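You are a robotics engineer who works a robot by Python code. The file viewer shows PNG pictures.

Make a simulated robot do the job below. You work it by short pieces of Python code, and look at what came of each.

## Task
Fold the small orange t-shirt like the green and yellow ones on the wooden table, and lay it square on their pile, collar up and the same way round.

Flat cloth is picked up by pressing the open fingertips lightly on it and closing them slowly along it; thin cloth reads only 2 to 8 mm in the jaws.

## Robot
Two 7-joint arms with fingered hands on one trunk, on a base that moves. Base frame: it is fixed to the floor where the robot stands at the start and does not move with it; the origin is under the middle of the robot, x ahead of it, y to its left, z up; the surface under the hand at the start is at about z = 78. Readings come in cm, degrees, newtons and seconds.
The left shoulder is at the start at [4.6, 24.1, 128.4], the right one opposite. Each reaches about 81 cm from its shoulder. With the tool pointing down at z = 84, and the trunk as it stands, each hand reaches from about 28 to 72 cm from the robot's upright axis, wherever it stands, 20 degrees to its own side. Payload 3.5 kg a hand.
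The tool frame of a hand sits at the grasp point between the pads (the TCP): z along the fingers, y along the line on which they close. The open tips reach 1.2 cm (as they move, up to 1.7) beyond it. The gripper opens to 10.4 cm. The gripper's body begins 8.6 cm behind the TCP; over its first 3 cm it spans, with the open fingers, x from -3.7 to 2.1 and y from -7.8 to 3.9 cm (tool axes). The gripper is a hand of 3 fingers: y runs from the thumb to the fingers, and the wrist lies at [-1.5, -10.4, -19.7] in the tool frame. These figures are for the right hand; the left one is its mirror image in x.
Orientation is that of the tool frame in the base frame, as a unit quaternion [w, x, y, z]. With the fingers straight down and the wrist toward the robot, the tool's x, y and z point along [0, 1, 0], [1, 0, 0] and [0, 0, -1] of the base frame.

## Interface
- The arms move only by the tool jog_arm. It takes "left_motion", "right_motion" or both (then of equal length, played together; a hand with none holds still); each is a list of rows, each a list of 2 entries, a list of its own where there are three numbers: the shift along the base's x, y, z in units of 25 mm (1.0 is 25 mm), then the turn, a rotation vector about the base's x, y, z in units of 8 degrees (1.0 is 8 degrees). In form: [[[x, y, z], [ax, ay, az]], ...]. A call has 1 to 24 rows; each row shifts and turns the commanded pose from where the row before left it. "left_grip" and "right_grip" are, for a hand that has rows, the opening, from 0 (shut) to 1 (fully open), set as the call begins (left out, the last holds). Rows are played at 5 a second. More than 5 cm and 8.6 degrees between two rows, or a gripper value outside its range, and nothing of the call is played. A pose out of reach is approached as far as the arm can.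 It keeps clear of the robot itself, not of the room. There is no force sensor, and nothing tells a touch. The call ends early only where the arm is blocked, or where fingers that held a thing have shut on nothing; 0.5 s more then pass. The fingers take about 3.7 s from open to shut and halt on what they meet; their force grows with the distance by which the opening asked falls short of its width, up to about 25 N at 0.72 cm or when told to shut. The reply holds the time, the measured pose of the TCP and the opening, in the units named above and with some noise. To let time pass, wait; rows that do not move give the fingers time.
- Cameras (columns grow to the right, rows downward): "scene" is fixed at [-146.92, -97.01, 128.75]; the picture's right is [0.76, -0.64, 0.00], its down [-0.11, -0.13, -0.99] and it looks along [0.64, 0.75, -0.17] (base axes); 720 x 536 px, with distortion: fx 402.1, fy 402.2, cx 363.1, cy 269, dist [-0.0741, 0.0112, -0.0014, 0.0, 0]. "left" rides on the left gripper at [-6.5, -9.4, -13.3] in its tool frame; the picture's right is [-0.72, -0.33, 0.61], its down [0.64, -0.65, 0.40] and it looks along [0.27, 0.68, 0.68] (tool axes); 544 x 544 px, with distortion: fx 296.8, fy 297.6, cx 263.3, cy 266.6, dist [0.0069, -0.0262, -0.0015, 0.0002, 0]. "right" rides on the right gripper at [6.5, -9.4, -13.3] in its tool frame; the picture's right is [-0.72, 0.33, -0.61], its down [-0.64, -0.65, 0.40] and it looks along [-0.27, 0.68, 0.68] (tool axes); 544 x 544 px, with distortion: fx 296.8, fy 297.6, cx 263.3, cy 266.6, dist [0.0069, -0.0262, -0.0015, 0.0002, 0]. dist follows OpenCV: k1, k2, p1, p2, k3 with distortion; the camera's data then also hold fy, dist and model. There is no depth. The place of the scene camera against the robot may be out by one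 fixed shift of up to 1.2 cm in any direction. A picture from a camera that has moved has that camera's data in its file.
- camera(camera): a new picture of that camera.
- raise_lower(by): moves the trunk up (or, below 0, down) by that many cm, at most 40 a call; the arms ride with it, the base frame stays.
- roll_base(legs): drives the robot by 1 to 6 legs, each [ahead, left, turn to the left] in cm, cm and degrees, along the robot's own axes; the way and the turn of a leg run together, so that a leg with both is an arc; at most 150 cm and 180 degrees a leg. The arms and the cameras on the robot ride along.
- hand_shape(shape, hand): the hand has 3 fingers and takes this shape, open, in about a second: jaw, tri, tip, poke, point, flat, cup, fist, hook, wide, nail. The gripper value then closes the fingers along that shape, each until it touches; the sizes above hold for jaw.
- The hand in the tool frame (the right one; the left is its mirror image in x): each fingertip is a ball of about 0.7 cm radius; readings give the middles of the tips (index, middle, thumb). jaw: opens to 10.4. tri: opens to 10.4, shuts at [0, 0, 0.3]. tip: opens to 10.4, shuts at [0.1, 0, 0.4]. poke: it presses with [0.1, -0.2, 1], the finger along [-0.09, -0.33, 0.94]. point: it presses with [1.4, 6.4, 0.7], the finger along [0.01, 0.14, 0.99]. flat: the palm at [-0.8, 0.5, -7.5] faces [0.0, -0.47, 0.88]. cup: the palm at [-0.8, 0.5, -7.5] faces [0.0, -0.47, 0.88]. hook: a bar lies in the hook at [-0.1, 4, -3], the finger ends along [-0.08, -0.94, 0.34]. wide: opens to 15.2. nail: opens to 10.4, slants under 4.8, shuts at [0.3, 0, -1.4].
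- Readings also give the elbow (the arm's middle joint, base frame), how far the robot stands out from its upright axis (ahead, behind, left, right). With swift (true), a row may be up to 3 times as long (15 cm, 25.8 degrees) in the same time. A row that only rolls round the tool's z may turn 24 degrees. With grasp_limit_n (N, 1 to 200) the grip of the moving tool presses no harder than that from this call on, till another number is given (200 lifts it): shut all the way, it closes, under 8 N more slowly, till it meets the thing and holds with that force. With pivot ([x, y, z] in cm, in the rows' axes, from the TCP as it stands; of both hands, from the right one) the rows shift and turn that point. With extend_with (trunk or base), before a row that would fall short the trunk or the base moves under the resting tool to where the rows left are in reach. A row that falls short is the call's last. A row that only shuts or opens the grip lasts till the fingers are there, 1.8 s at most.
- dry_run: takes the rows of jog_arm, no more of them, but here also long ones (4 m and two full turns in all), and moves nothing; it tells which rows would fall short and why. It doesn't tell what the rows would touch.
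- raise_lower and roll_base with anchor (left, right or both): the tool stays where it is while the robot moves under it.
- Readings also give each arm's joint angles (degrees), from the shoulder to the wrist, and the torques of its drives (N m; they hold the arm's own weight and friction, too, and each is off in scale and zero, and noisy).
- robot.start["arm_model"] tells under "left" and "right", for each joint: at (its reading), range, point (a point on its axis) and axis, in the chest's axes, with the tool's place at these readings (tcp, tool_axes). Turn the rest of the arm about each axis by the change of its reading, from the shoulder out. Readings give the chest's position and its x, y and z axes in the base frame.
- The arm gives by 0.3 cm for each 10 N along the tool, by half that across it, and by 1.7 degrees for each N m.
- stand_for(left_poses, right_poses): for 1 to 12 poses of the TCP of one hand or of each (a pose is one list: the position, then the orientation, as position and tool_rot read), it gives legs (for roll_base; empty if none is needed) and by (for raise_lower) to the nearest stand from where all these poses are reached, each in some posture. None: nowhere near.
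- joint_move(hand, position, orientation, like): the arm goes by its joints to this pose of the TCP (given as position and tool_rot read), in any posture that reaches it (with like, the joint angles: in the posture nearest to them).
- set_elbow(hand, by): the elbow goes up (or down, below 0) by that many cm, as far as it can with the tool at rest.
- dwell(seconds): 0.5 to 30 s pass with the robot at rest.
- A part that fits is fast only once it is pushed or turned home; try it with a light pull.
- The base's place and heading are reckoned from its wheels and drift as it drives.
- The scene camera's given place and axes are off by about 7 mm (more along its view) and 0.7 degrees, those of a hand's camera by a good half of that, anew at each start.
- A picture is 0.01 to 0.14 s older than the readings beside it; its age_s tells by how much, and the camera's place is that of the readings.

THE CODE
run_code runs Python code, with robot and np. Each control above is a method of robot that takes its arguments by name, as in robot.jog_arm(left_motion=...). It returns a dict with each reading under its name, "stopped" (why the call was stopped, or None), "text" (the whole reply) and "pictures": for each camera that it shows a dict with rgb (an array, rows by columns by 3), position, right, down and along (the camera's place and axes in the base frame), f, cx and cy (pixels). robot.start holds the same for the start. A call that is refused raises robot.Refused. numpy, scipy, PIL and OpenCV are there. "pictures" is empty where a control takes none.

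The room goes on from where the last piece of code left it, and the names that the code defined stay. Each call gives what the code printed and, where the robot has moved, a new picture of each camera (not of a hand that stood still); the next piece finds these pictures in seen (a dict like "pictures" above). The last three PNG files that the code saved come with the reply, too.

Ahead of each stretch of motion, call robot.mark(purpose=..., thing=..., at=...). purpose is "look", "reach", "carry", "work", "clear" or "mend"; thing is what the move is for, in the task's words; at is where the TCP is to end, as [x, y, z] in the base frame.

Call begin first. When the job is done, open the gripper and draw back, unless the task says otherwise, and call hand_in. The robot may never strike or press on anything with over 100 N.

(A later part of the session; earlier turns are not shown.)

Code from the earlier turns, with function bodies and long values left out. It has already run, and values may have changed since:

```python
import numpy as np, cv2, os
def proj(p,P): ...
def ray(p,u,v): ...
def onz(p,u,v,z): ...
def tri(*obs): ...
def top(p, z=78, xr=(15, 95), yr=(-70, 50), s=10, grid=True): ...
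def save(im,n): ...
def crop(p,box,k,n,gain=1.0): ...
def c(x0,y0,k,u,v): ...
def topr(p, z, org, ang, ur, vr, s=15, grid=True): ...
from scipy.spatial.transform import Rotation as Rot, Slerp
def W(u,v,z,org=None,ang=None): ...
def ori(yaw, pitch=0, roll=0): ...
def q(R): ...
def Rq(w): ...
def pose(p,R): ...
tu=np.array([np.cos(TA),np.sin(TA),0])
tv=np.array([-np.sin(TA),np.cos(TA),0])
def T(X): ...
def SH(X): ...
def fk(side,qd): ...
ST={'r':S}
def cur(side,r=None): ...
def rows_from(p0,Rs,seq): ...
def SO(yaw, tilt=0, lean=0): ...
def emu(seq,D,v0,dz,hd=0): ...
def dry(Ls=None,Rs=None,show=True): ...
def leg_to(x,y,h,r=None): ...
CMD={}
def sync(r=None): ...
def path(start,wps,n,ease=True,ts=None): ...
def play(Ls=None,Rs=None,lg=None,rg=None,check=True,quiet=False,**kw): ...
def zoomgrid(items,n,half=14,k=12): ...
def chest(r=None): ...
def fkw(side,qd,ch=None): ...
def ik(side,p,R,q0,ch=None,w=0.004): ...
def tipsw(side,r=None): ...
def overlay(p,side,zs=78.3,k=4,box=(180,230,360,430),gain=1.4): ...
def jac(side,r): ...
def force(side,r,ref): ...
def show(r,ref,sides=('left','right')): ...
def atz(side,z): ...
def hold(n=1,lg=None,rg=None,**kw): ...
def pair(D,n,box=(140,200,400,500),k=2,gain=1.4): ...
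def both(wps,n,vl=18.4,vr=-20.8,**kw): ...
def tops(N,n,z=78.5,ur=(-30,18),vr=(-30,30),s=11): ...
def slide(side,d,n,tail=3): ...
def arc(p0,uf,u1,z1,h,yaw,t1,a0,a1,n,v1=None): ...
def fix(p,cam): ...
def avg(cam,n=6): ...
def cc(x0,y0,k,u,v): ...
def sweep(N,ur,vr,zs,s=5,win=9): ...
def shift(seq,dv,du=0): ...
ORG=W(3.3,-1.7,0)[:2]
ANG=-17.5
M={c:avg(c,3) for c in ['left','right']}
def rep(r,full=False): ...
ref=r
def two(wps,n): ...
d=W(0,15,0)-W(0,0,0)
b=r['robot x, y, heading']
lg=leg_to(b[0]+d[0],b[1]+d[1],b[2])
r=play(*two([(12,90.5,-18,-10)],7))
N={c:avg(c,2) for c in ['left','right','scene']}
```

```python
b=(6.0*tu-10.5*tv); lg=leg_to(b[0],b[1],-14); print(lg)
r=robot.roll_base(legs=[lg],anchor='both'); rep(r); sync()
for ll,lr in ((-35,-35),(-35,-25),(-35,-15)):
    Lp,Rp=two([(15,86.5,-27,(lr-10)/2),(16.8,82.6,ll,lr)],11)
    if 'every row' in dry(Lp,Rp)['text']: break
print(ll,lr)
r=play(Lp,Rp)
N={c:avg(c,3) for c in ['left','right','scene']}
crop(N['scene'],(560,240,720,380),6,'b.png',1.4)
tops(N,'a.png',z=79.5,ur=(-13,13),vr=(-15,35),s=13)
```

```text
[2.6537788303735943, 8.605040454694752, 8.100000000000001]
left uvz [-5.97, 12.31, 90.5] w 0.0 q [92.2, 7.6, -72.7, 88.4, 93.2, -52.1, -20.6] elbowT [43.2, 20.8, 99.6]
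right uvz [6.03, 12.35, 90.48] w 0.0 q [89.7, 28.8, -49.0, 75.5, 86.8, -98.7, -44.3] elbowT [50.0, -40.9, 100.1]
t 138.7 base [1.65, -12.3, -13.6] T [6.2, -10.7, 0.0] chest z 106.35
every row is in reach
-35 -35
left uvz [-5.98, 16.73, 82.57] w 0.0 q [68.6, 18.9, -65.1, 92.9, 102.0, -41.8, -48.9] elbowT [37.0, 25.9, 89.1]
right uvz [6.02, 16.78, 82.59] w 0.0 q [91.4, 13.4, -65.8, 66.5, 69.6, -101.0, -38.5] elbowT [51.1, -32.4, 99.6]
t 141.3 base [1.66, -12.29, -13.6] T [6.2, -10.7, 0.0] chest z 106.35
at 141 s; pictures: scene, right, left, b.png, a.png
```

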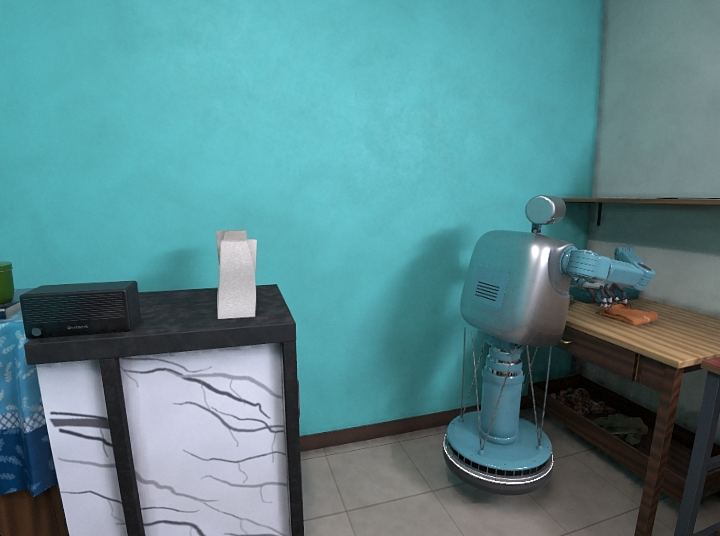

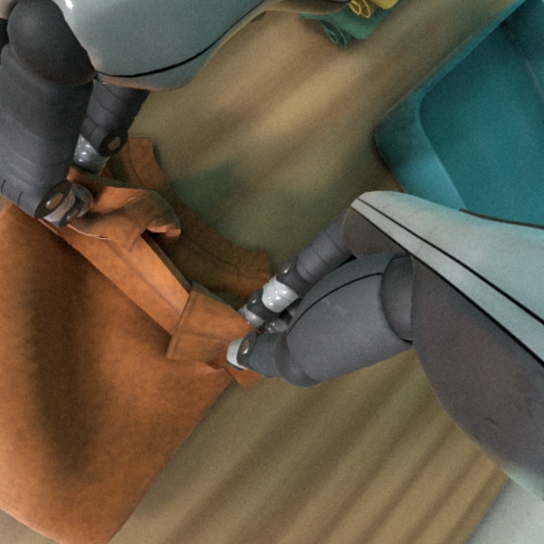

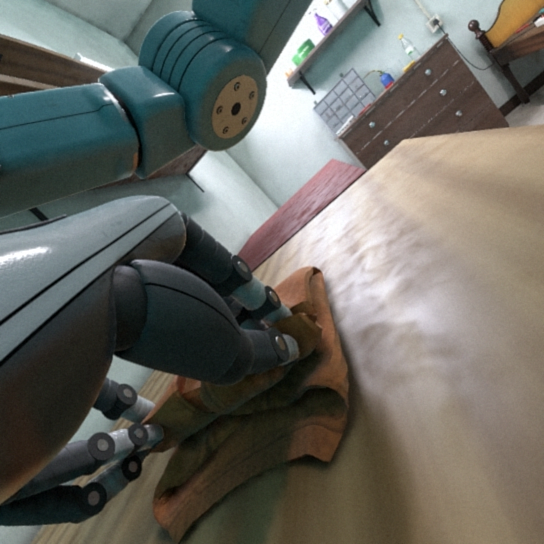

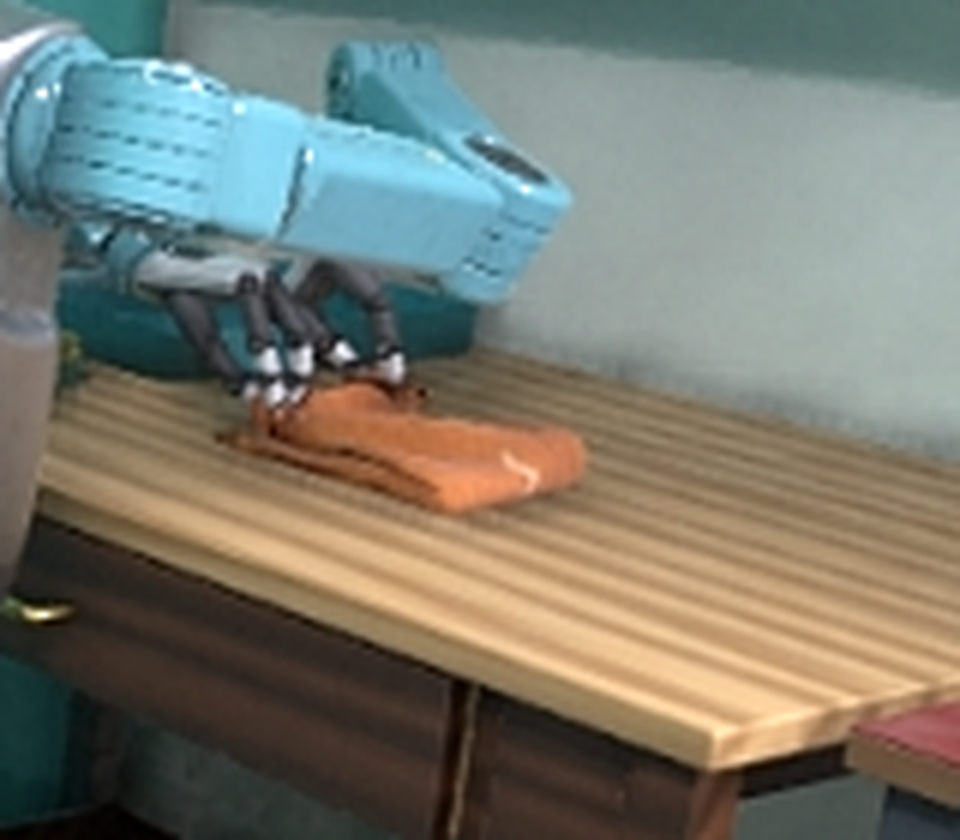

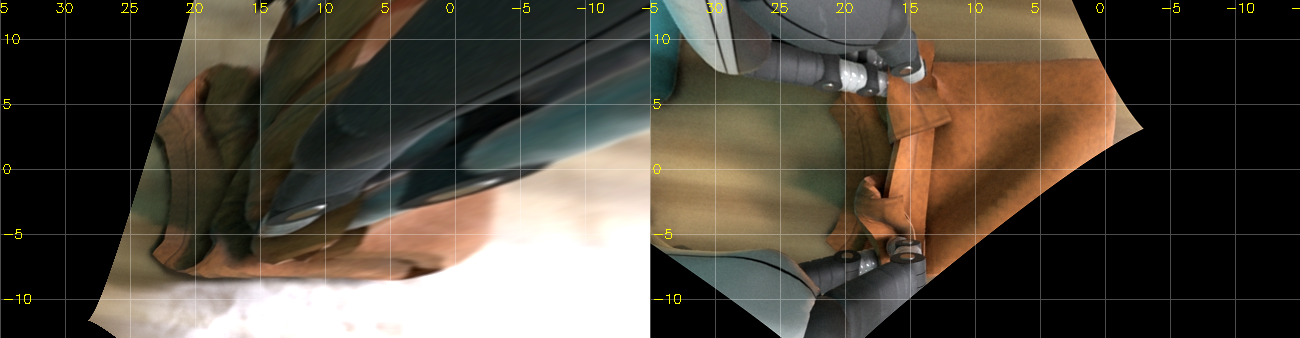

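```python
robot.mark(purpose='clear',thing='hem of the orange t-shirt',at=W(-6,22,88).tolist())
r=hold(4,.2,.2,grasp_limit_n=200)
r=play(*two([(17.8,82.2,-12,-12),(21.3,81.9,0,0),(22.8,83.5,0,0),(23,88.5,0,0)],16))
N={c:avg(c,3) for c in ['left','right','scene']}
crop(N['scene'],(560,240,720,380),6,'b.png',1.4)
tops(N,'a.png',z=80.5,ur=(-13,13),vr=(-15,35),s=13)
```

```text
left uvz [-5.99, 22.97, 88.49] w 2.19 q [97.5, 17.3, -75.4, 95.2, 94.5, -67.3, -18.5] elbowT [42.4, 25.8, 102.4]
right uvz [6.02, 22.96, 88.51] w 2.13 q [86.0, 19.2, -48.9, 73.4, 85.3, -87.6, -40.7] elbowT [50.4, -36.0, 97.8]
t 146.5 base [1.66, -12.29, -13.6] T [6.2, -10.7, 0.0] chest z 106.35
at 147 s; pictures: scene, right, left, b.png, a.png
```

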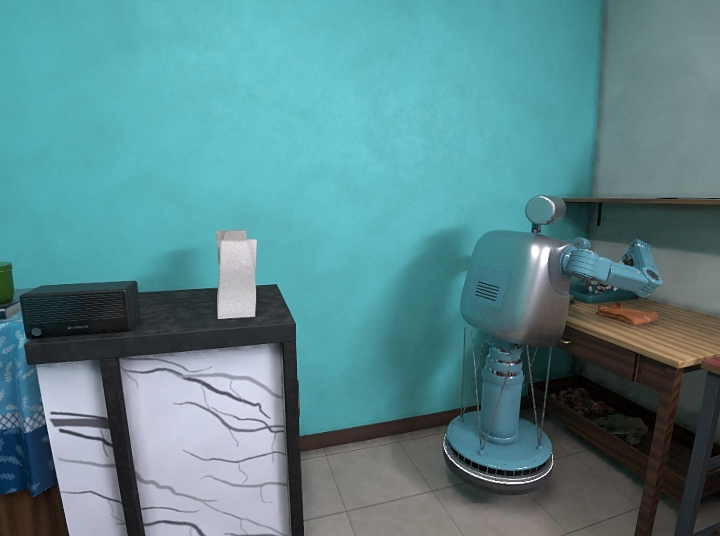

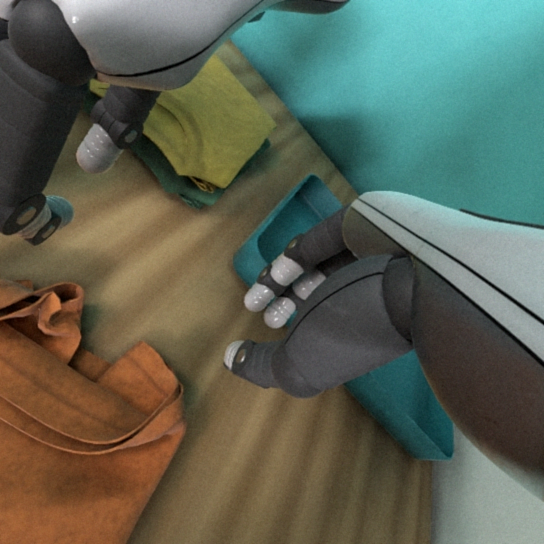

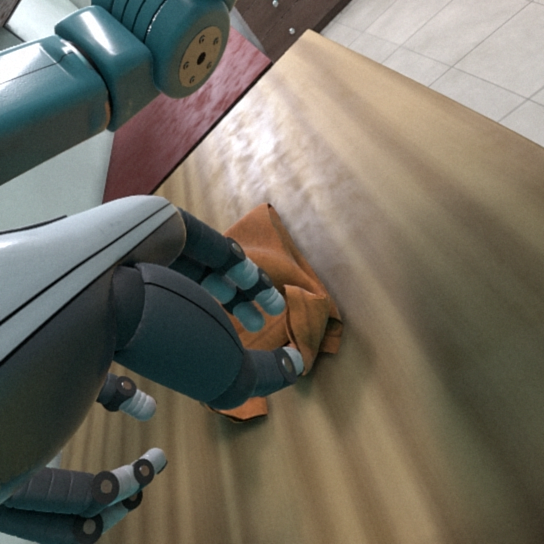

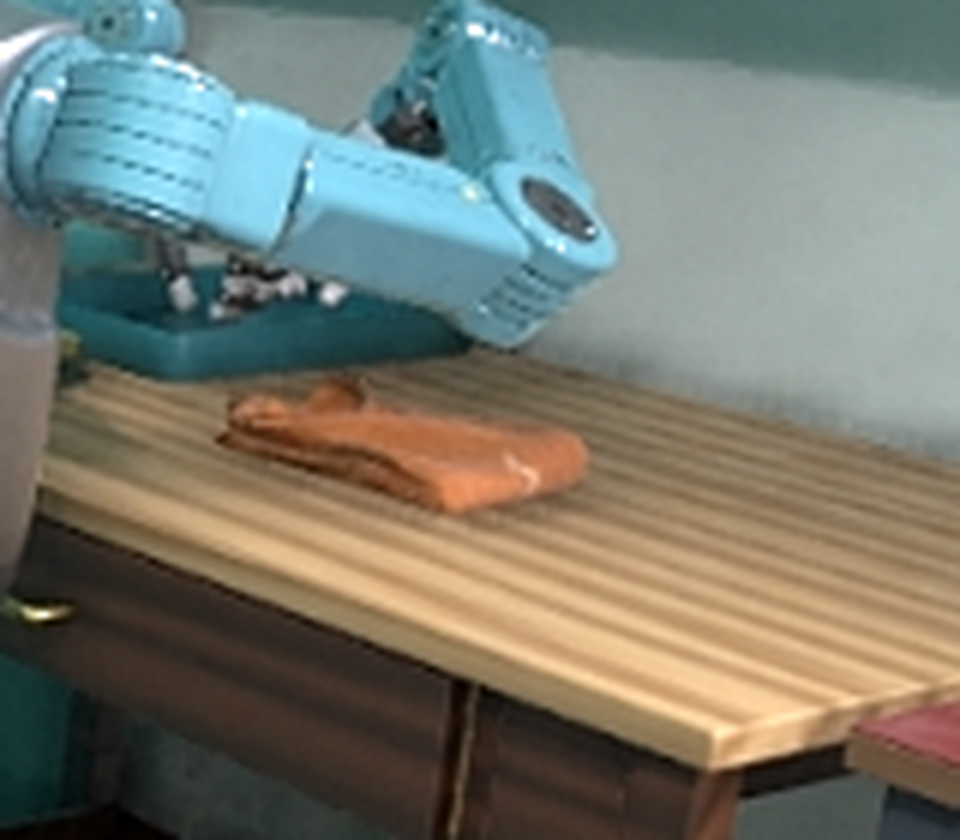

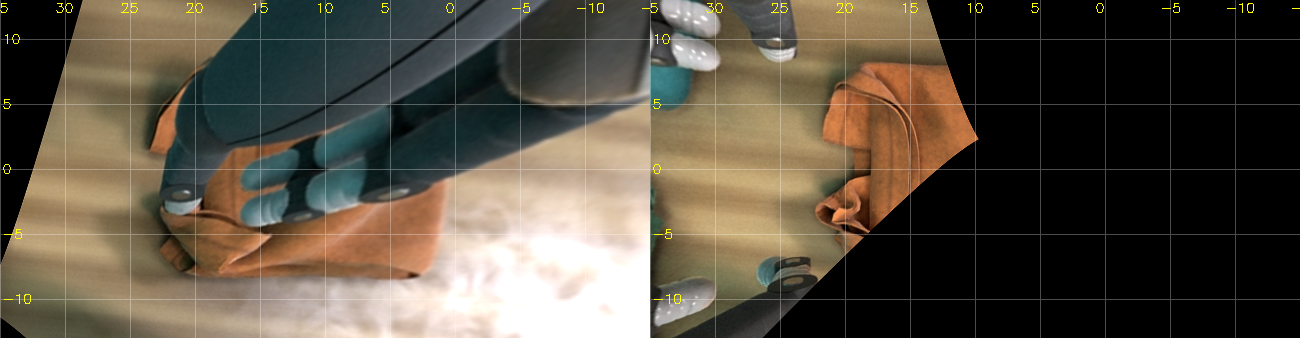

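```python
N={c:avg(c,8) for c in ['left','right','scene']}
crop(N['right'],(0,260,220,500),4,'a.png',1.5)
crop(N['left'],(190,190,370,440),4,'b.png',1.5)
crop(N['scene'],(585,290,670,335),13,'c.png',1.4)
print('far flap corner',[ (SH(X),e) for X,e in [tri((N['right'],141,340),(N['left'],266,414))]])
print('near corner',[ (SH(X),e) for X,e in [tri((N['right'],82,286),(N['left'],306,377))]])
```

```text
far flap corner [(array([ 2.64, 22.58, 78.5 ]), [0.23, 0.23])]
near corner [(array([-3.01, 22.64, 80.02]), [0.13, 0.13])]
at 147 s; pictures: a.png, b.png, c.png
```

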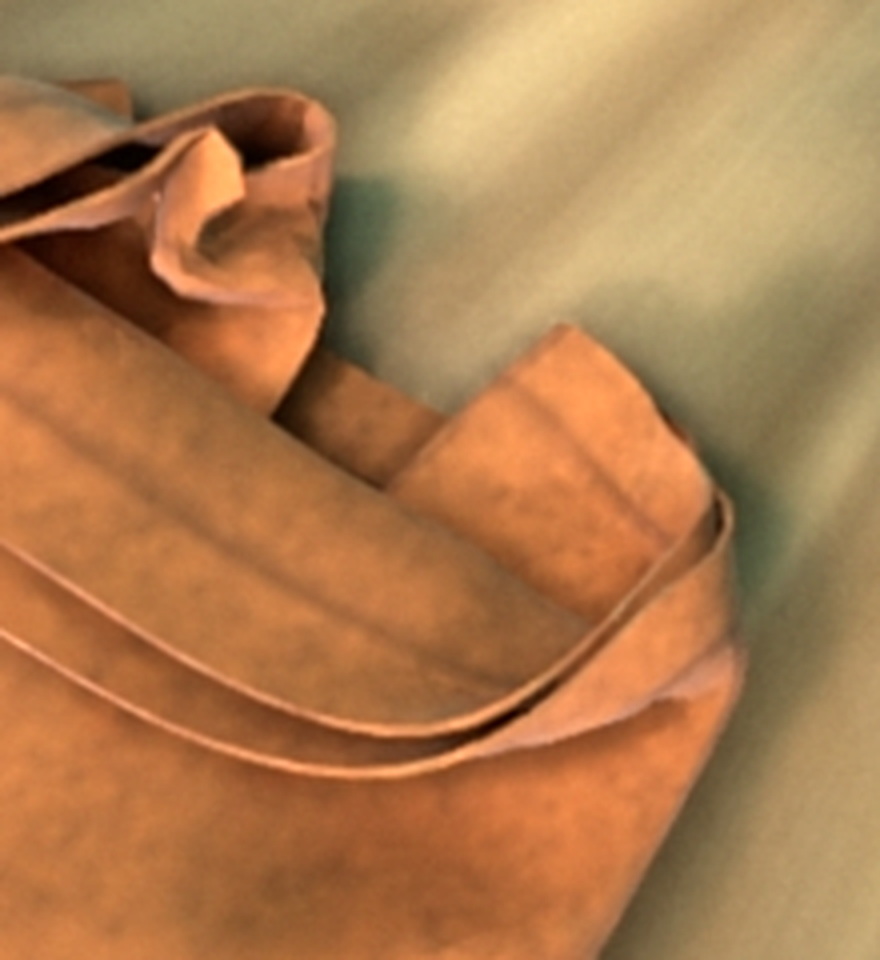

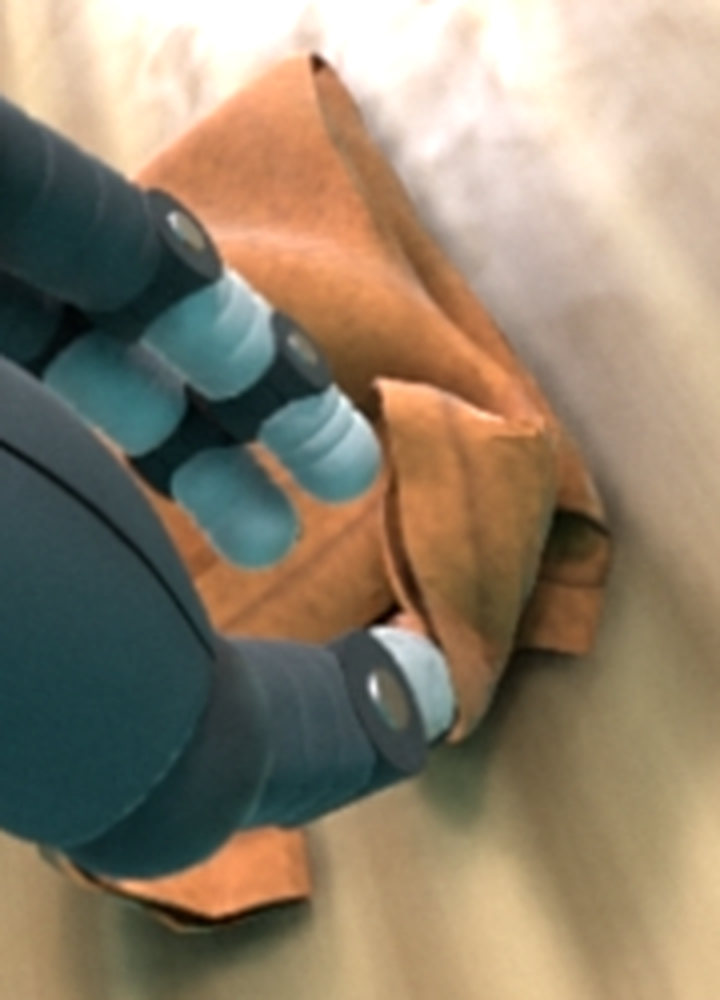

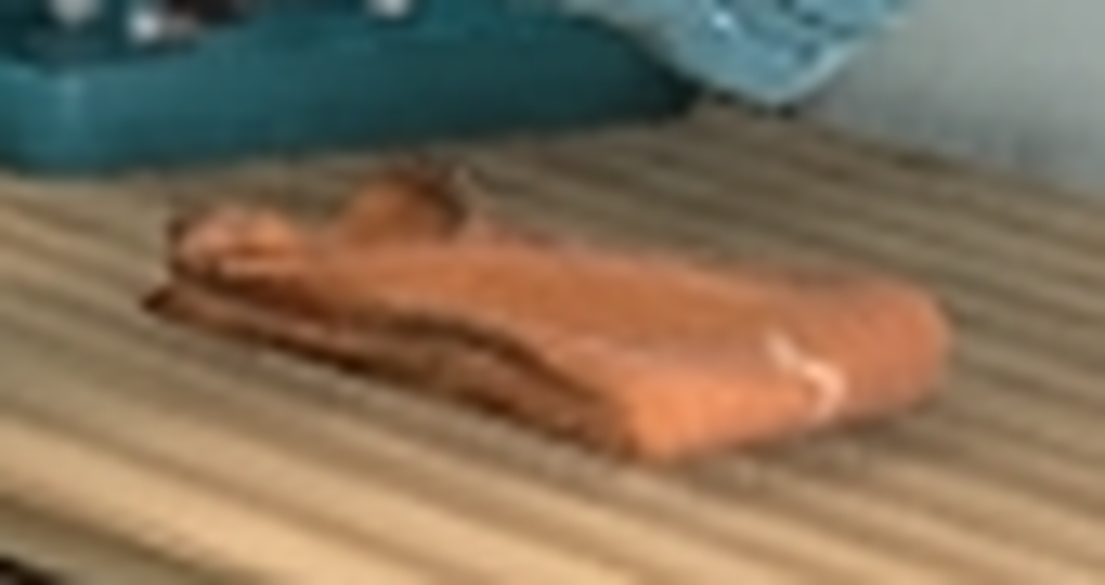

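```python
robot.mark(purpose='mend',thing='turned-back hem of the orange t-shirt, to brush it flat',at=W(0,21.3,81.2).tolist())
Lw=[(W(-6,21,89),SO(-70)),(W(-3,15,87.5),SO(-30)),(W(-0.3,12,84.5),SO(-8))]
Rw=[(W(6,10,91),SO(90,0,8)),(W(3,-2,91),SO(90,0,18)),(W(1,-7,89),SO(90,0,22))]
Lw2=[(W(-0.3,12.1,82.1),SO(-8)),(W(-0.3,16,81.8),SO(-8)),(W(-0.3,21.3,81.1),SO(-8))]
d=dry(Lw+Lw2,Rw+[Rw[-1]]*3); assert 'every row' in d['text']
r=play(path(CMD['left'],Lw,15,ts=[.45,.75,1]),path(CMD['right'],Rw,15),lg=.5,rg=.5)
M={c:avg(c,3) for c in ['left','right','scene']}
save(np.hstack([topr(M[c],81,ORG,ANG,(-13,13),(-10,30),16) for c in ['left','right']]),'a.png')
```

```text
every row is in reach
Traceback (most recent call last):
  File "code50", line 7, in <module>
    r=play(path(CMD['left'],Lw,15,ts=[.45,.75,1]),path(CMD['right'],Rw,15),lg=.5,rg=.5)
  File "code9", line 33, in play
    r=robot.jog_arm(**k); ST['r']=r
Refused: row 8 steps farther than a row can; nothing moved
at 147 s; pictures: scene
```

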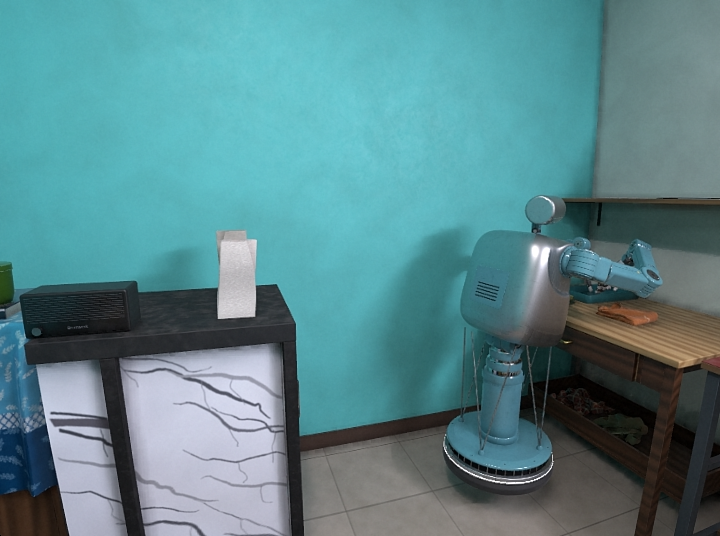

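```python
r=play(path(CMD['left'],Lw,18,ts=[.38,.76,1]),path(CMD['right'],Rw,18),lg=.5,rg=.5)
M={c:avg(c,3) for c in ['left','right','scene']}
save(np.hstack([topr(M[c],81,ORG,ANG,(-13,13),(-10,30),16) for c in ['left','right']]),'a.png')
```

```text
left uvz [-0.34, 11.98, 84.55] w 4.97 q [101.2, -13.2, -88.2, 76.6, 49.1, -84.2, 79.4] elbowT [44.0, 9.9, 103.7]
right uvz [1.05, -7.03, 89.0] w 4.94 q [64.7, 54.5, -21.6, 68.3, 116.1, -101.7, -74.5] elbowT [40.5, -53.8, 95.8]
t 150.5 base [1.66, -12.29, -13.6] T [6.2, -10.7, 0.0] chest z 106.35
at 151 s; pictures: scene, right, left, a.png
```

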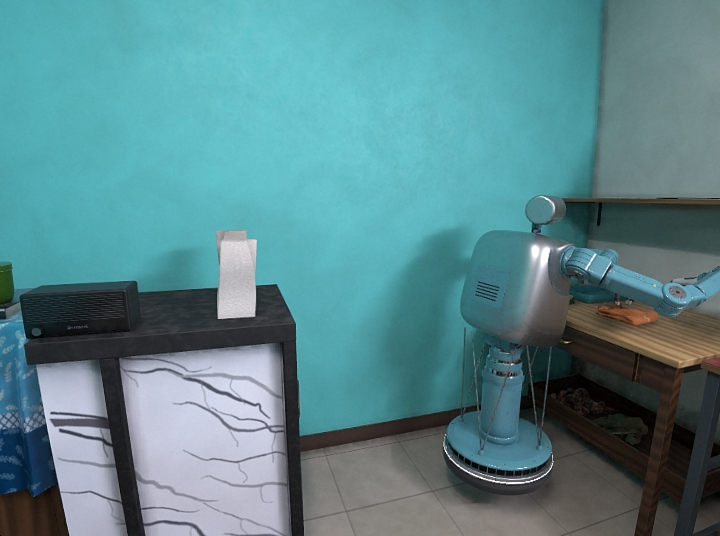

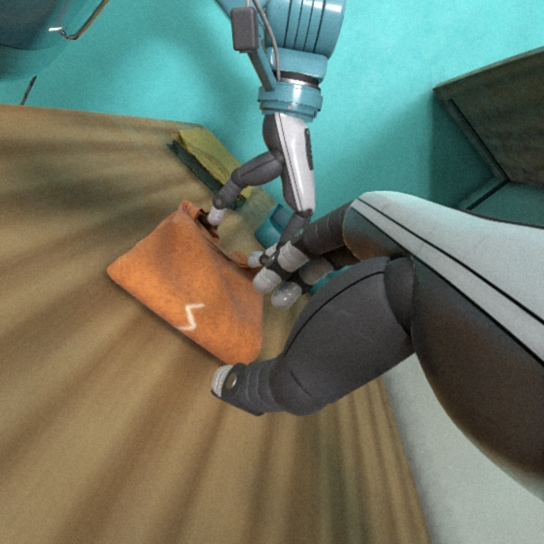

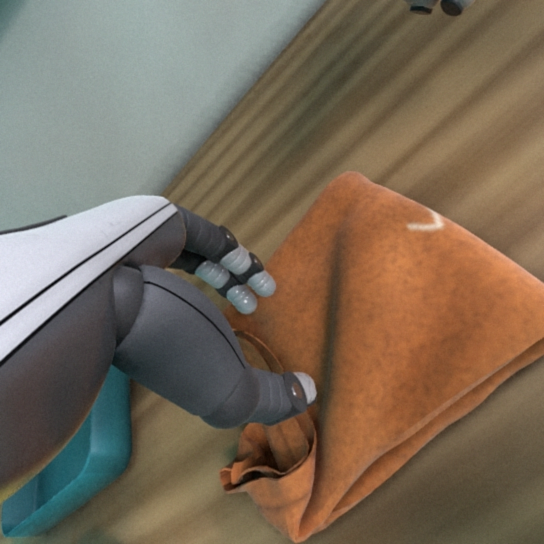

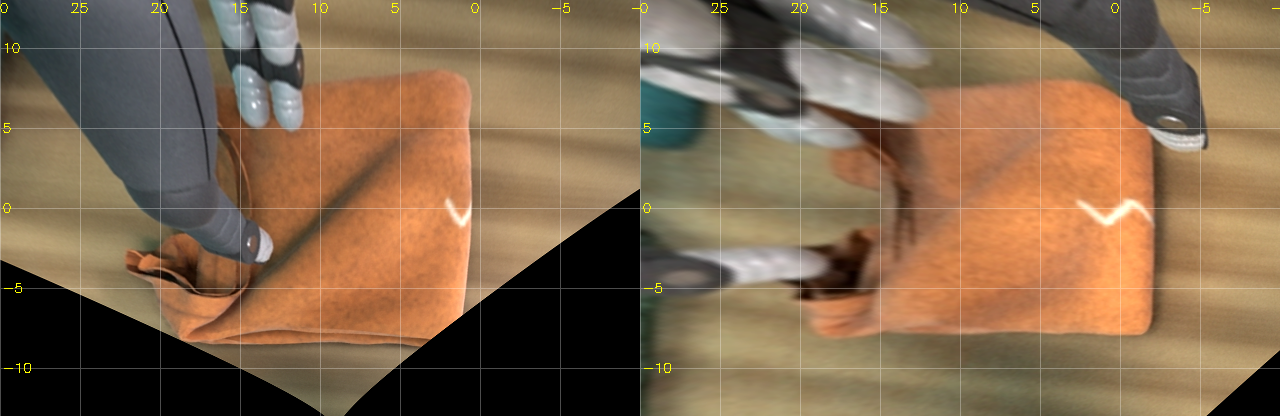

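```python
X,e=tri((M['left'],408,227),(M['right'],203,306)); print('tail end',SH(X),e)
X,e=tri((M['left'],441,226),(M['right'],186,308)); print('tail bend',SH(X),e)
X,e=tri((M['left'],297,541),(M['right'],186,201)); print('near hem corner',SH(X),e)
Lw2=[(W(-0.5,12.1,81.9),SO(-8)),(W(-0.5,16,81.6),SO(-8)),(W(-0.5,21.5,80.9),SO(-8))]
r=play(path(CMD['left'],Lw2,17))
N={c:avg(c,3) for c in ['left','right','scene']}
crop(N['right'],(90,130,330,380),4,'a.png',1.3)
crop(N['scene'],(585,290,670,335),13,'c.png',1.4)
```

```text
tail end [ 0.36  2.17 81.14] [0.02, 0.02]
tail bend [-0.88  1.01 80.67] [0.03, 0.03]
near hem corner [-8.01 18.7  80.87] [0.21, 0.21]
left uvz [-0.48, 21.48, 80.88] w 4.97 q [98.5, 5.3, -92.0, 96.7, 46.1, -82.4, 83.1] elbowT [43.9, 19.5, 101.9]
right uvz [1.06, -7.01, 89.01] w 4.94 q [64.8, 54.5, -21.7, 68.4, 116.0, -101.8, -74.3] elbowT [40.6, -53.8, 95.8]
t 154.4 base [1.66, -12.29, -13.6] T [6.2, -10.7, 0.0] chest z 106.28
at 154 s; pictures: scene, left, a.png, c.png
```

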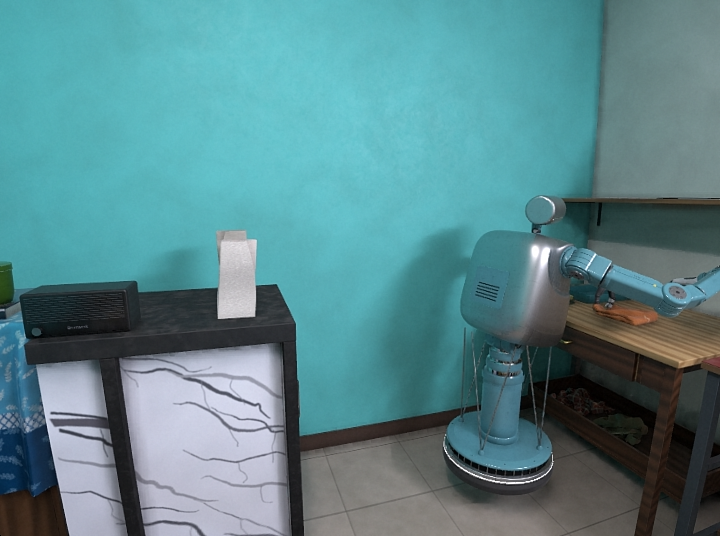

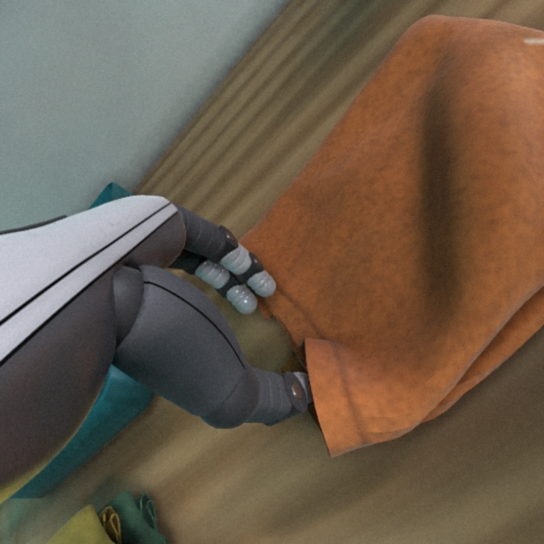

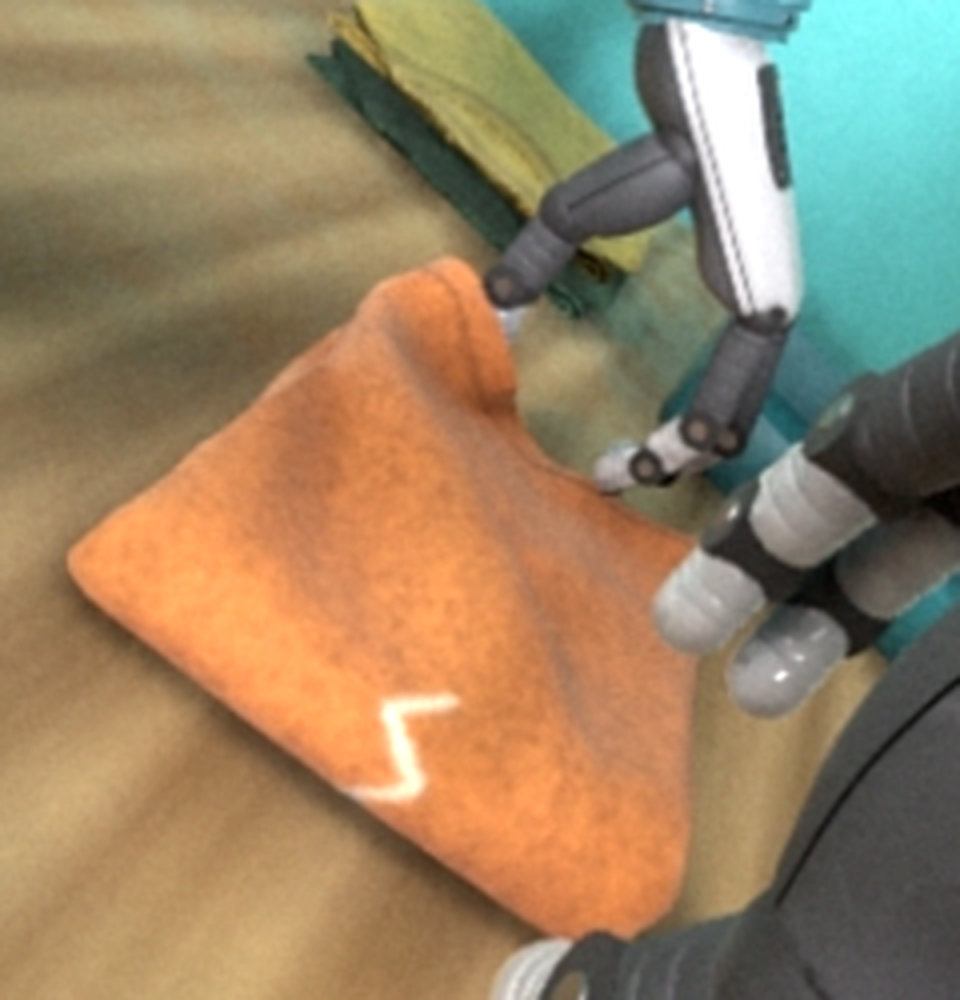

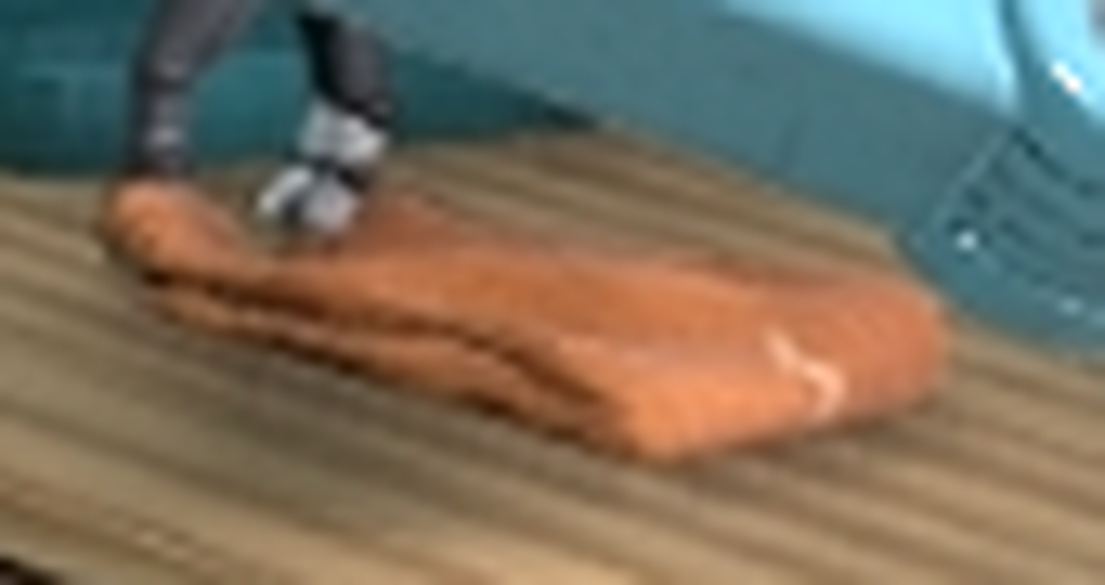

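```python
def TW(u,v,z): return u*tu+v*tv+np.array([0,0,z])
def chest_at(ut,vt,hd,drop):
    # hd relative to the table; drop = trunk lowered by
    off=np.interp(drop,[0,14,22],[3.24,6.55,9.65]); pit=np.interp(drop,[0,14,22],[4.18,10.45,np.degrees(np.arcsin(-chest()[1][2,0]))])
    Z=Rot.from_euler('z',hd-22.5,degrees=True)
    return TW(ut,vt,128.5-drop)+Z.apply([off,0,0]),(Z*Rot.from_euler('y',pit,degrees=True)).as_matrix()
print(chest(),chest_at(6.2,-10.7,8.9,22))
def chain(side,seq,ch,q0):
    out=[]
    for p,R in seq:
        x,e=ik(side,p,R,q0,ch,w=.01); q0=x; out.append((x.round().astype(int).tolist(),round(e,1),T(fkw(side,x,ch)[2][3]).round().tolist()))
    return out
qr=ST['r']['right_joint angles']
seq=[(W(0,1.5,79.7),SO(90,0,38)),(W(0,12,98),SO(90,0,15)),(TW(54,-10,106),SO(90,0,0)),(TW(50,3,104),SO(90,0,-5)),(TW(50,14,94),SO(90,0,-15)),(TW(50,22.5,84.5),SO(90,0,-30))]
for st in [(6,-10.7,9,22),(6,-14,35,22),(6,-14,42,14),(5,-18,52,22),(6,-8,30,14)]:
    print(st)
    for o in chain('right',seq,chest_at(*st),qr): print('   ',o)
```

```text
(array([ 11.28, -14.4 , 106.28]), array([[ 0.9351,  0.2387,  0.262 ],
       [-0.2299,  0.9711, -0.0645],
       [-0.2698,  0.    ,  0.9629]])) (array([ 11.01276403, -14.52726967, 106.5       ]), array([[ 0.93591717,  0.23514211,  0.26223508],
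       [-0.22642219,  0.971961  , -0.06344134],
       [-0.2698    ,  0.        ,  0.96291638]]))
(6, -10.7, 9, 22)
    ([47, 45, -17, 70, 122, -90, -85], np.float64(0.0), [38.0, -51.0, 88.0])
    ([78, 39, -29, 93, 104, -93, -38], np.float64(0.0), [46.0, -47.0, 97.0])
    ([100, 24, -40, 99, 99, -101, -9], np.float64(0.0), [51.0, -38.0, 105.0])
    ([105, 4, -52, 90, 89, -96, -1], np.float64(0.0), [51.0, -28.0, 107.0])
    ([104, -18, -66, 62, 80, -89, -9], np.float64(0.0), [47.0, -17.0, 106.0])
    ([106, -23, -90, 55, 90, -72, -8], np.float64(7.6), [45.0, -14.0, 106.0])
(6, -14, 35, 22)
    ([5, 38, 49, 86, 112, -105, -77], np.float64(0.0), [39.0, -45.0, 84.0])
    ([13, 72, 35, 113, 118, -85, -35], np.float64(0.0), [48.0, -50.0, 98.0])
    ([2, 112, 44, 119, 134, -66, -17], np.float64(0.0), [49.0, -46.0, 118.0])
    ([-13, 141, 51, 114, 137, -49, -7], np.float64(0.0), [50.0, -33.0, 127.0])
    ([-61, 147, 89, 105, 97, -66, 14], np.float64(4.2), [59.0, -24.0, 112.0])
    ([-66, 147, 81, 104, 91, -56, 14], np.float64(14.7), [59.0, -23.0, 109.0])
(6, -14, 42, 14)
    ([-7, 39, 46, 69, 114, -100, -96], np.float64(0.0), [39.0, -45.0, 93.0])
    ([-5, 57, 46, 112, 107, -89, -43], np.float64(0.0), [45.0, -47.0, 100.0])
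    ([-10, 93, 44, 128, 115, -70, -11], np.float64(0.0), [51.0, -46.0, 117.0])
    ([-29, 128, 51, 122, 114, -47, 5], np.float64(0.0), [54.0, -33.0, 129.0])
    ([-66, 147, 75, 100, 95, -58, 14], np.float64(0.8), [57.0, -19.0, 120.0])
    ([-66, 147, 63, 100, 93, -45, 14], np.float64(13.1), [58.0, -19.0, 119.0])
(5, -18, 52, 22)
    ([-6, 31, 76, 84, 110, -113, -77], np.float64(0.0), [40.0, -41.0, 83.0])
    ([-7, 58, 74, 115, 113, -102, -30], np.float64(0.0), [50.0, -44.0, 93.0])
    ([-9, 88, 72, 124, 120, -92, 0], np.float64(0.0), [56.0, -41.0, 107.0])
    ([-22, 115, 69, 121, 115, -71, 13], np.float64(0.0), [58.0, -32.0, 117.0])
    ([-41, 139, 64, 104, 108, -60, 15], np.float64(0.0), [58.0, -18.0, 118.0])
    ([-66, 147, 80, 89, 94, -69, 14], np.float64(5.7), [58.0, -11.0, 109.0])
(6, -8, 30, 14)
    ([9, 53, 15, 55, 125, -98, -105], np.float64(0.0), [40.0, -45.0, 96.0])
    ([11, 71, 18, 104, 117, -80, -53], np.float64(0.0), [42.0, -48.0, 105.0])
    ([61, 57, -13, 122, 101, -100, -10], np.float64(0.0), [51.0, -39.0, 106.0])
    ([75, 33, -35, 119, 83, -103, 6], np.float64(0.0), [54.0, -25.0, 105.0])
    ([75, 16, -54, 96, 65, -97, 2], np.float64(0.0), [52.0, -16.0, 103.0])
    ([80, -10, -65, 50, 58, -90, -12], np.float64(0.1), [46.0, -4.0, 105.0])
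at 154 s; pictures: none, as the robot has not moved
```

```python
robot.mark(purpose='clear',thing='left hand, off the hem of the orange t-shirt',at=W(-4,26,88).tolist())
r=play(path(CMD['left'],[(W(-0.7,24,82),SO(-8)),(W(-4,27,88),SO(-12,5))],7))
M={c:avg(c,3) for c in ['left','right']}
r=robot.raise_lower(by=8); rep(r); sync()
N={c:avg(c,4) for c in ['left','right']}
def RB(x,y,z,r=None):
    b=(r or ST['r'])['robot x, y, heading']; return np.array([b[0],b[1],0])+Rot.from_euler('z',b[2],degrees=True).apply([x,y,z])
hd=r['robot x, y, heading'][2]
tp,tR=RB(46,11,95),ori(hd-30,15)
ql=np.array(r['left_joint angles'])
for q0 in ([45,25,-40,130,40,-85,30],[38,22,-35,130,30,-90,20]):
    x,e=ik('left',tp,tR,q0,w=.02); print(x.round(),round(e,2))
    for t in (0,.25,.5,.75,1):
        a,_,pts=fkw('left',ql+(x-ql)*t); print('   tcp',T(a),'wrist',T(pts[5]),'elbow',T(pts[3]))
    for st in [(6.1,-11.3,25,14),(6,-12,42,14)]:
        a,Rm,pts=fkw('left',x,chest_at(*st)); print('  at',st,'tcp',T(a),'wrist',T(pts[5]),'elbow',T(pts[3]))
    cam=dict(position=a+Rm@[-6.5,-9.4,-13.3],right=Rm@[-.72,-.33,.61],down=Rm@[.64,-.65,.4],along=Rm@[.27,.68,.68],f=297,cx=263,cy=267,dist=[0]*5)
    print('  pile px',proj(cam,[TW(42,3,83),TW(59,3,83),TW(59,24,83),TW(42,24,83)]).round().tolist())
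save(np.hstack([topr(M['left'],80.5,ORG,ANG,(-13,13),(-5,30),18),topr(N['right'],80.5,ORG,ANG,(-13,13),(-5,30),18)]),'a.png')
```

```text
left uvz [-4.01, 27.01, 87.94] w 4.97 q [105.3, 17.6, -87.8, 117.9, 48.9, -88.7, 84.1] elbowT [42.5, 25.8, 105.7]
right uvz [1.06, -7.0, 89.01] w 4.94 q [64.8, 54.5, -21.7, 68.3, 116.0, -101.8, -74.4] elbowT [40.6, -53.8, 95.8]
t 156.2 base [1.66, -12.29, -13.6] T [6.2, -10.7, 0.0] chest z 106.32
left uvz [-3.92, 26.99, 95.85] w 4.97 q [76.7, 12.0, -64.0, 111.4, 32.9, -100.7, 60.4] elbowT [38.3, 22.6, 103.0]
right uvz [1.12, -7.03, 96.87] w 4.94 q [64.7, 41.3, -7.8, 56.3, 96.8, -112.9, -76.5] elbowT [41.4, -49.3, 102.9]
t 157.7 base [1.67, -12.29, -13.6] T [6.2, -10.7, 0.0] chest z 114.36
[ 44.  35. -33. 140.  35. -89.  32.] 0.02
   tcp [56.6 -4.7 95.9] wrist [ 44.8  -2.  114.7] elbow [ 38.3  22.5 103. ]
   tcp [55.1 -2.3 95.3] wrist [ 43.7   2.5 113.9] elbow [35.7 25.3 99.7]
   tcp [53.7  0.6 95. ] wrist [ 41.9   6.9 112.9] elbow [32.5 28.  97.1]
   tcp [52.   3.9 94.9] wrist [ 39.4  10.9 112. ] elbow [28.8 30.5 95.1]
   tcp [50.   7.3 95. ] wrist [ 36.4  14.1 111.3] elbow [24.9 32.8 94. ]
  at (6.1, -11.3, 25, 14) tcp [43.  17.9 95.2] wrist [ 27.9  20.7 111.5] elbow [11.7 35.4 94.1]
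  at (6, -12, 42, 14) tcp [32.7 26.8 95.2] wrist [ 17.5  25.  111.5] elbow [-2.3 34.3 94.1]
  pile px [[657.0, 144.0], [500.0, 92.0], [338.0, 208.0], [372.0, 295.0]]
[ 39.  27. -26. 140.  32. -94.  23.] 0.02
   tcp [56.6 -4.7 95.9] wrist [ 44.8  -2.  114.7] elbow [ 38.3  22.5 103. ]
   tcp [54.8 -3.1 95.6] wrist [ 43.5   2.1 114.2] elbow [35.7 24.3 99.1]
   tcp [53.3 -0.4 95.4] wrist [ 41.7   6.4 113.3] elbow [32.5 26.  95.7]
   tcp [51.8  3.2 95.2] wrist [ 39.4  10.5 112.3] elbow [28.7 27.6 92.9]
   tcp [50.   7.3 95. ] wrist [ 36.4  14.1 111.3] elbow [24.5 29.2 91. ]
  at (6.1, -11.3, 25, 14) tcp [43.  17.9 95.2] wrist [ 27.9  20.7 111.5] elbow [12.3 31.8 91.1]
  at (6, -12, 42, 14) tcp [32.7 26.7 95.2] wrist [ 17.5  25.  111.5] elbow [-0.7 31.  91.1]
  pile px [[657.0, 144.0], [500.0, 92.0], [338.0, 208.0], [372.0, 295.0]]
at 158 s; pictures: scene, right, left, a.png
```

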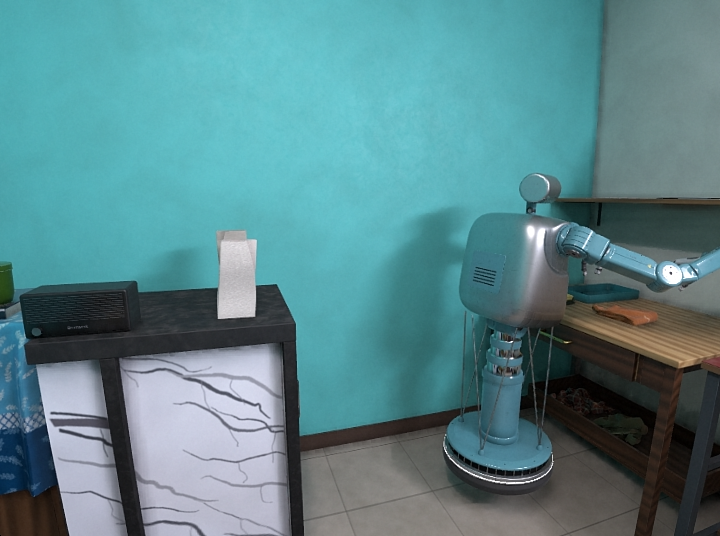

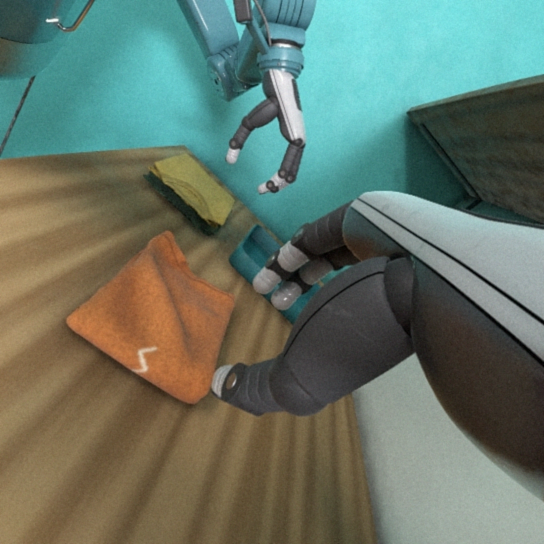

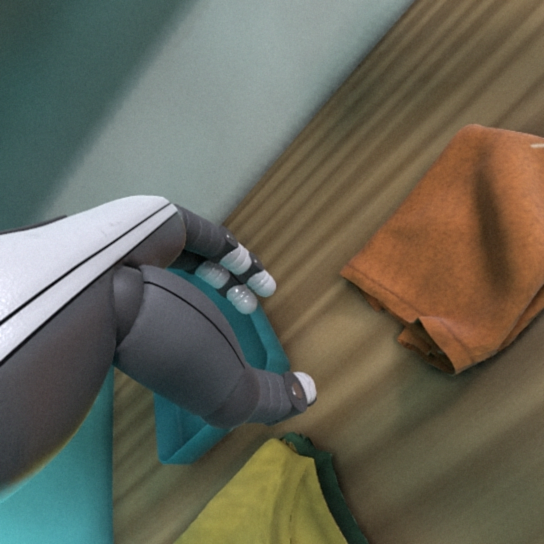

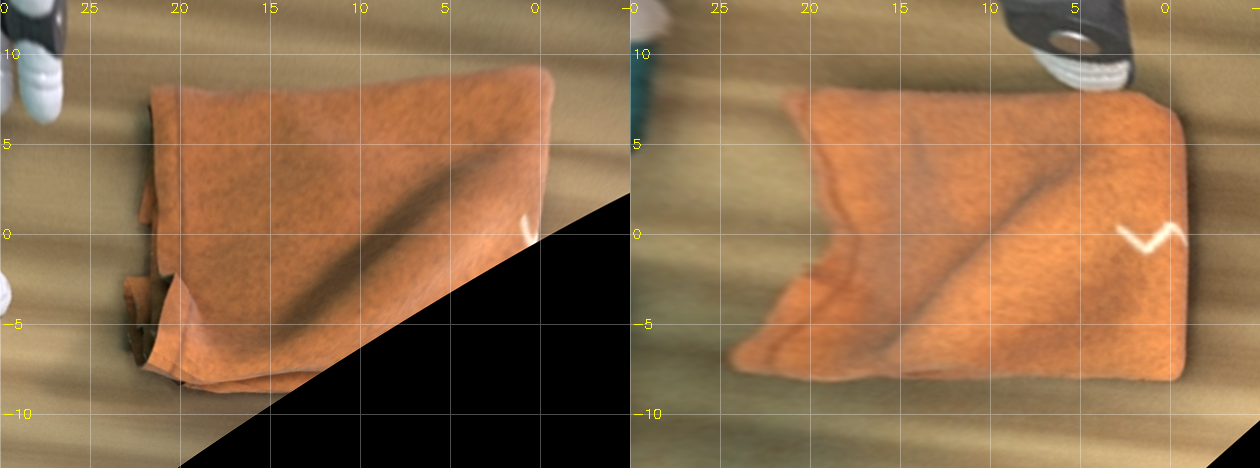

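```python
tp,tR=RB(46,10,95),ori(hd-40,12)
x,e=ik('left',tp,tR,[36,20,-22,138,32,-95,10],w=.02); print(x.round(),e)
for st in [(6.2,-10.7,9,14),(6.1,-11.3,25,14),(6,-12,42,14)]:
    a,Rm,pts=fkw('left',x,chest_at(*st)); print('  at',st,'tcp',T(a),'wrist',T(pts[5]),'elbow',T(pts[3]))
assert e<.3 and max(T(fkw('left',x,chest_at(6.1,-11.3,h,14))[2][3])[1] for h in (9,17,25,33,42))<32.5
robot.mark(purpose='clear',thing='left arm, out of the way of the carry',at=tp.tolist())
r=robot.joint_move(hand='left',position=tp.tolist(),orientation=[float(a) for a in q(tR)],like=x.tolist()); rep(r); sync()
Pl=avg('left',4)
robot.mark(purpose='reach',thing='fold of the folded orange t-shirt',at=W(0,1.5,80.8).tolist())
r=play(Rs=path(CMD['right'],[(W(0.3,-4.5,88),SO(90,0,32)),(W(0,-1.2,82.6),SO(90,0,38))],11),rg=.39)
N={c:avg(c,3) for c in ['right','scene']}
crop(N['scene'],(580,260,720,380),6,'b.png',1.4)
```

```text
[ 39.  19. -20. 135.  39. -98.   9.] 0.015862871830812596
  at (6.2, -10.7, 9, 14) tcp [49.9  6.3 95.2] wrist [ 38.3  14.9 112.3] elbow [25.3 25.9 90.1]
  at (6.1, -11.3, 25, 14) tcp [43.4 17.  95.2] wrist [ 29.9  22.1 112.3] elbow [14.3 29.2 90.1]
  at (6, -12, 42, 14) tcp [33.4 26.  95.2] wrist [ 19.   26.9 112.3] elbow [ 2.1 29.1 90.1]
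left uvz [-9.3, 38.49, 94.98] w 4.97 q [50.8, 38.9, -37.3, 135.1, 46.9, -81.8, 26.3] elbowT [25.9, 34.7, 96.7]
right uvz [1.04, -7.03, 96.95] w 4.94 q [64.7, 41.4, -7.8, 56.5, 96.9, -112.9, -76.4] elbowT [41.3, -49.3, 102.9]
t 159.2 base [1.66, -12.29, -13.6] T [6.2, -10.7, 0.0] chest z 114.35
left uvz [-9.29, 38.47, 95.01] w 4.97 q [50.8, 38.8, -37.4, 135.0, 46.8, -81.9, 26.4] elbowT [25.9, 34.7, 96.8]
right uvz [-0.02, -1.18, 82.57] w 4.08 q [51.3, 34.1, -11.0, 41.7, 106.3, -102.6, -99.6] elbowT [39.3, -46.4, 96.8]
t 161.8 base [1.66, -12.29, -13.6] T [6.2, -10.7, 0.0] chest z 114.42
at 162 s; pictures: scene, right, left, b.png
```

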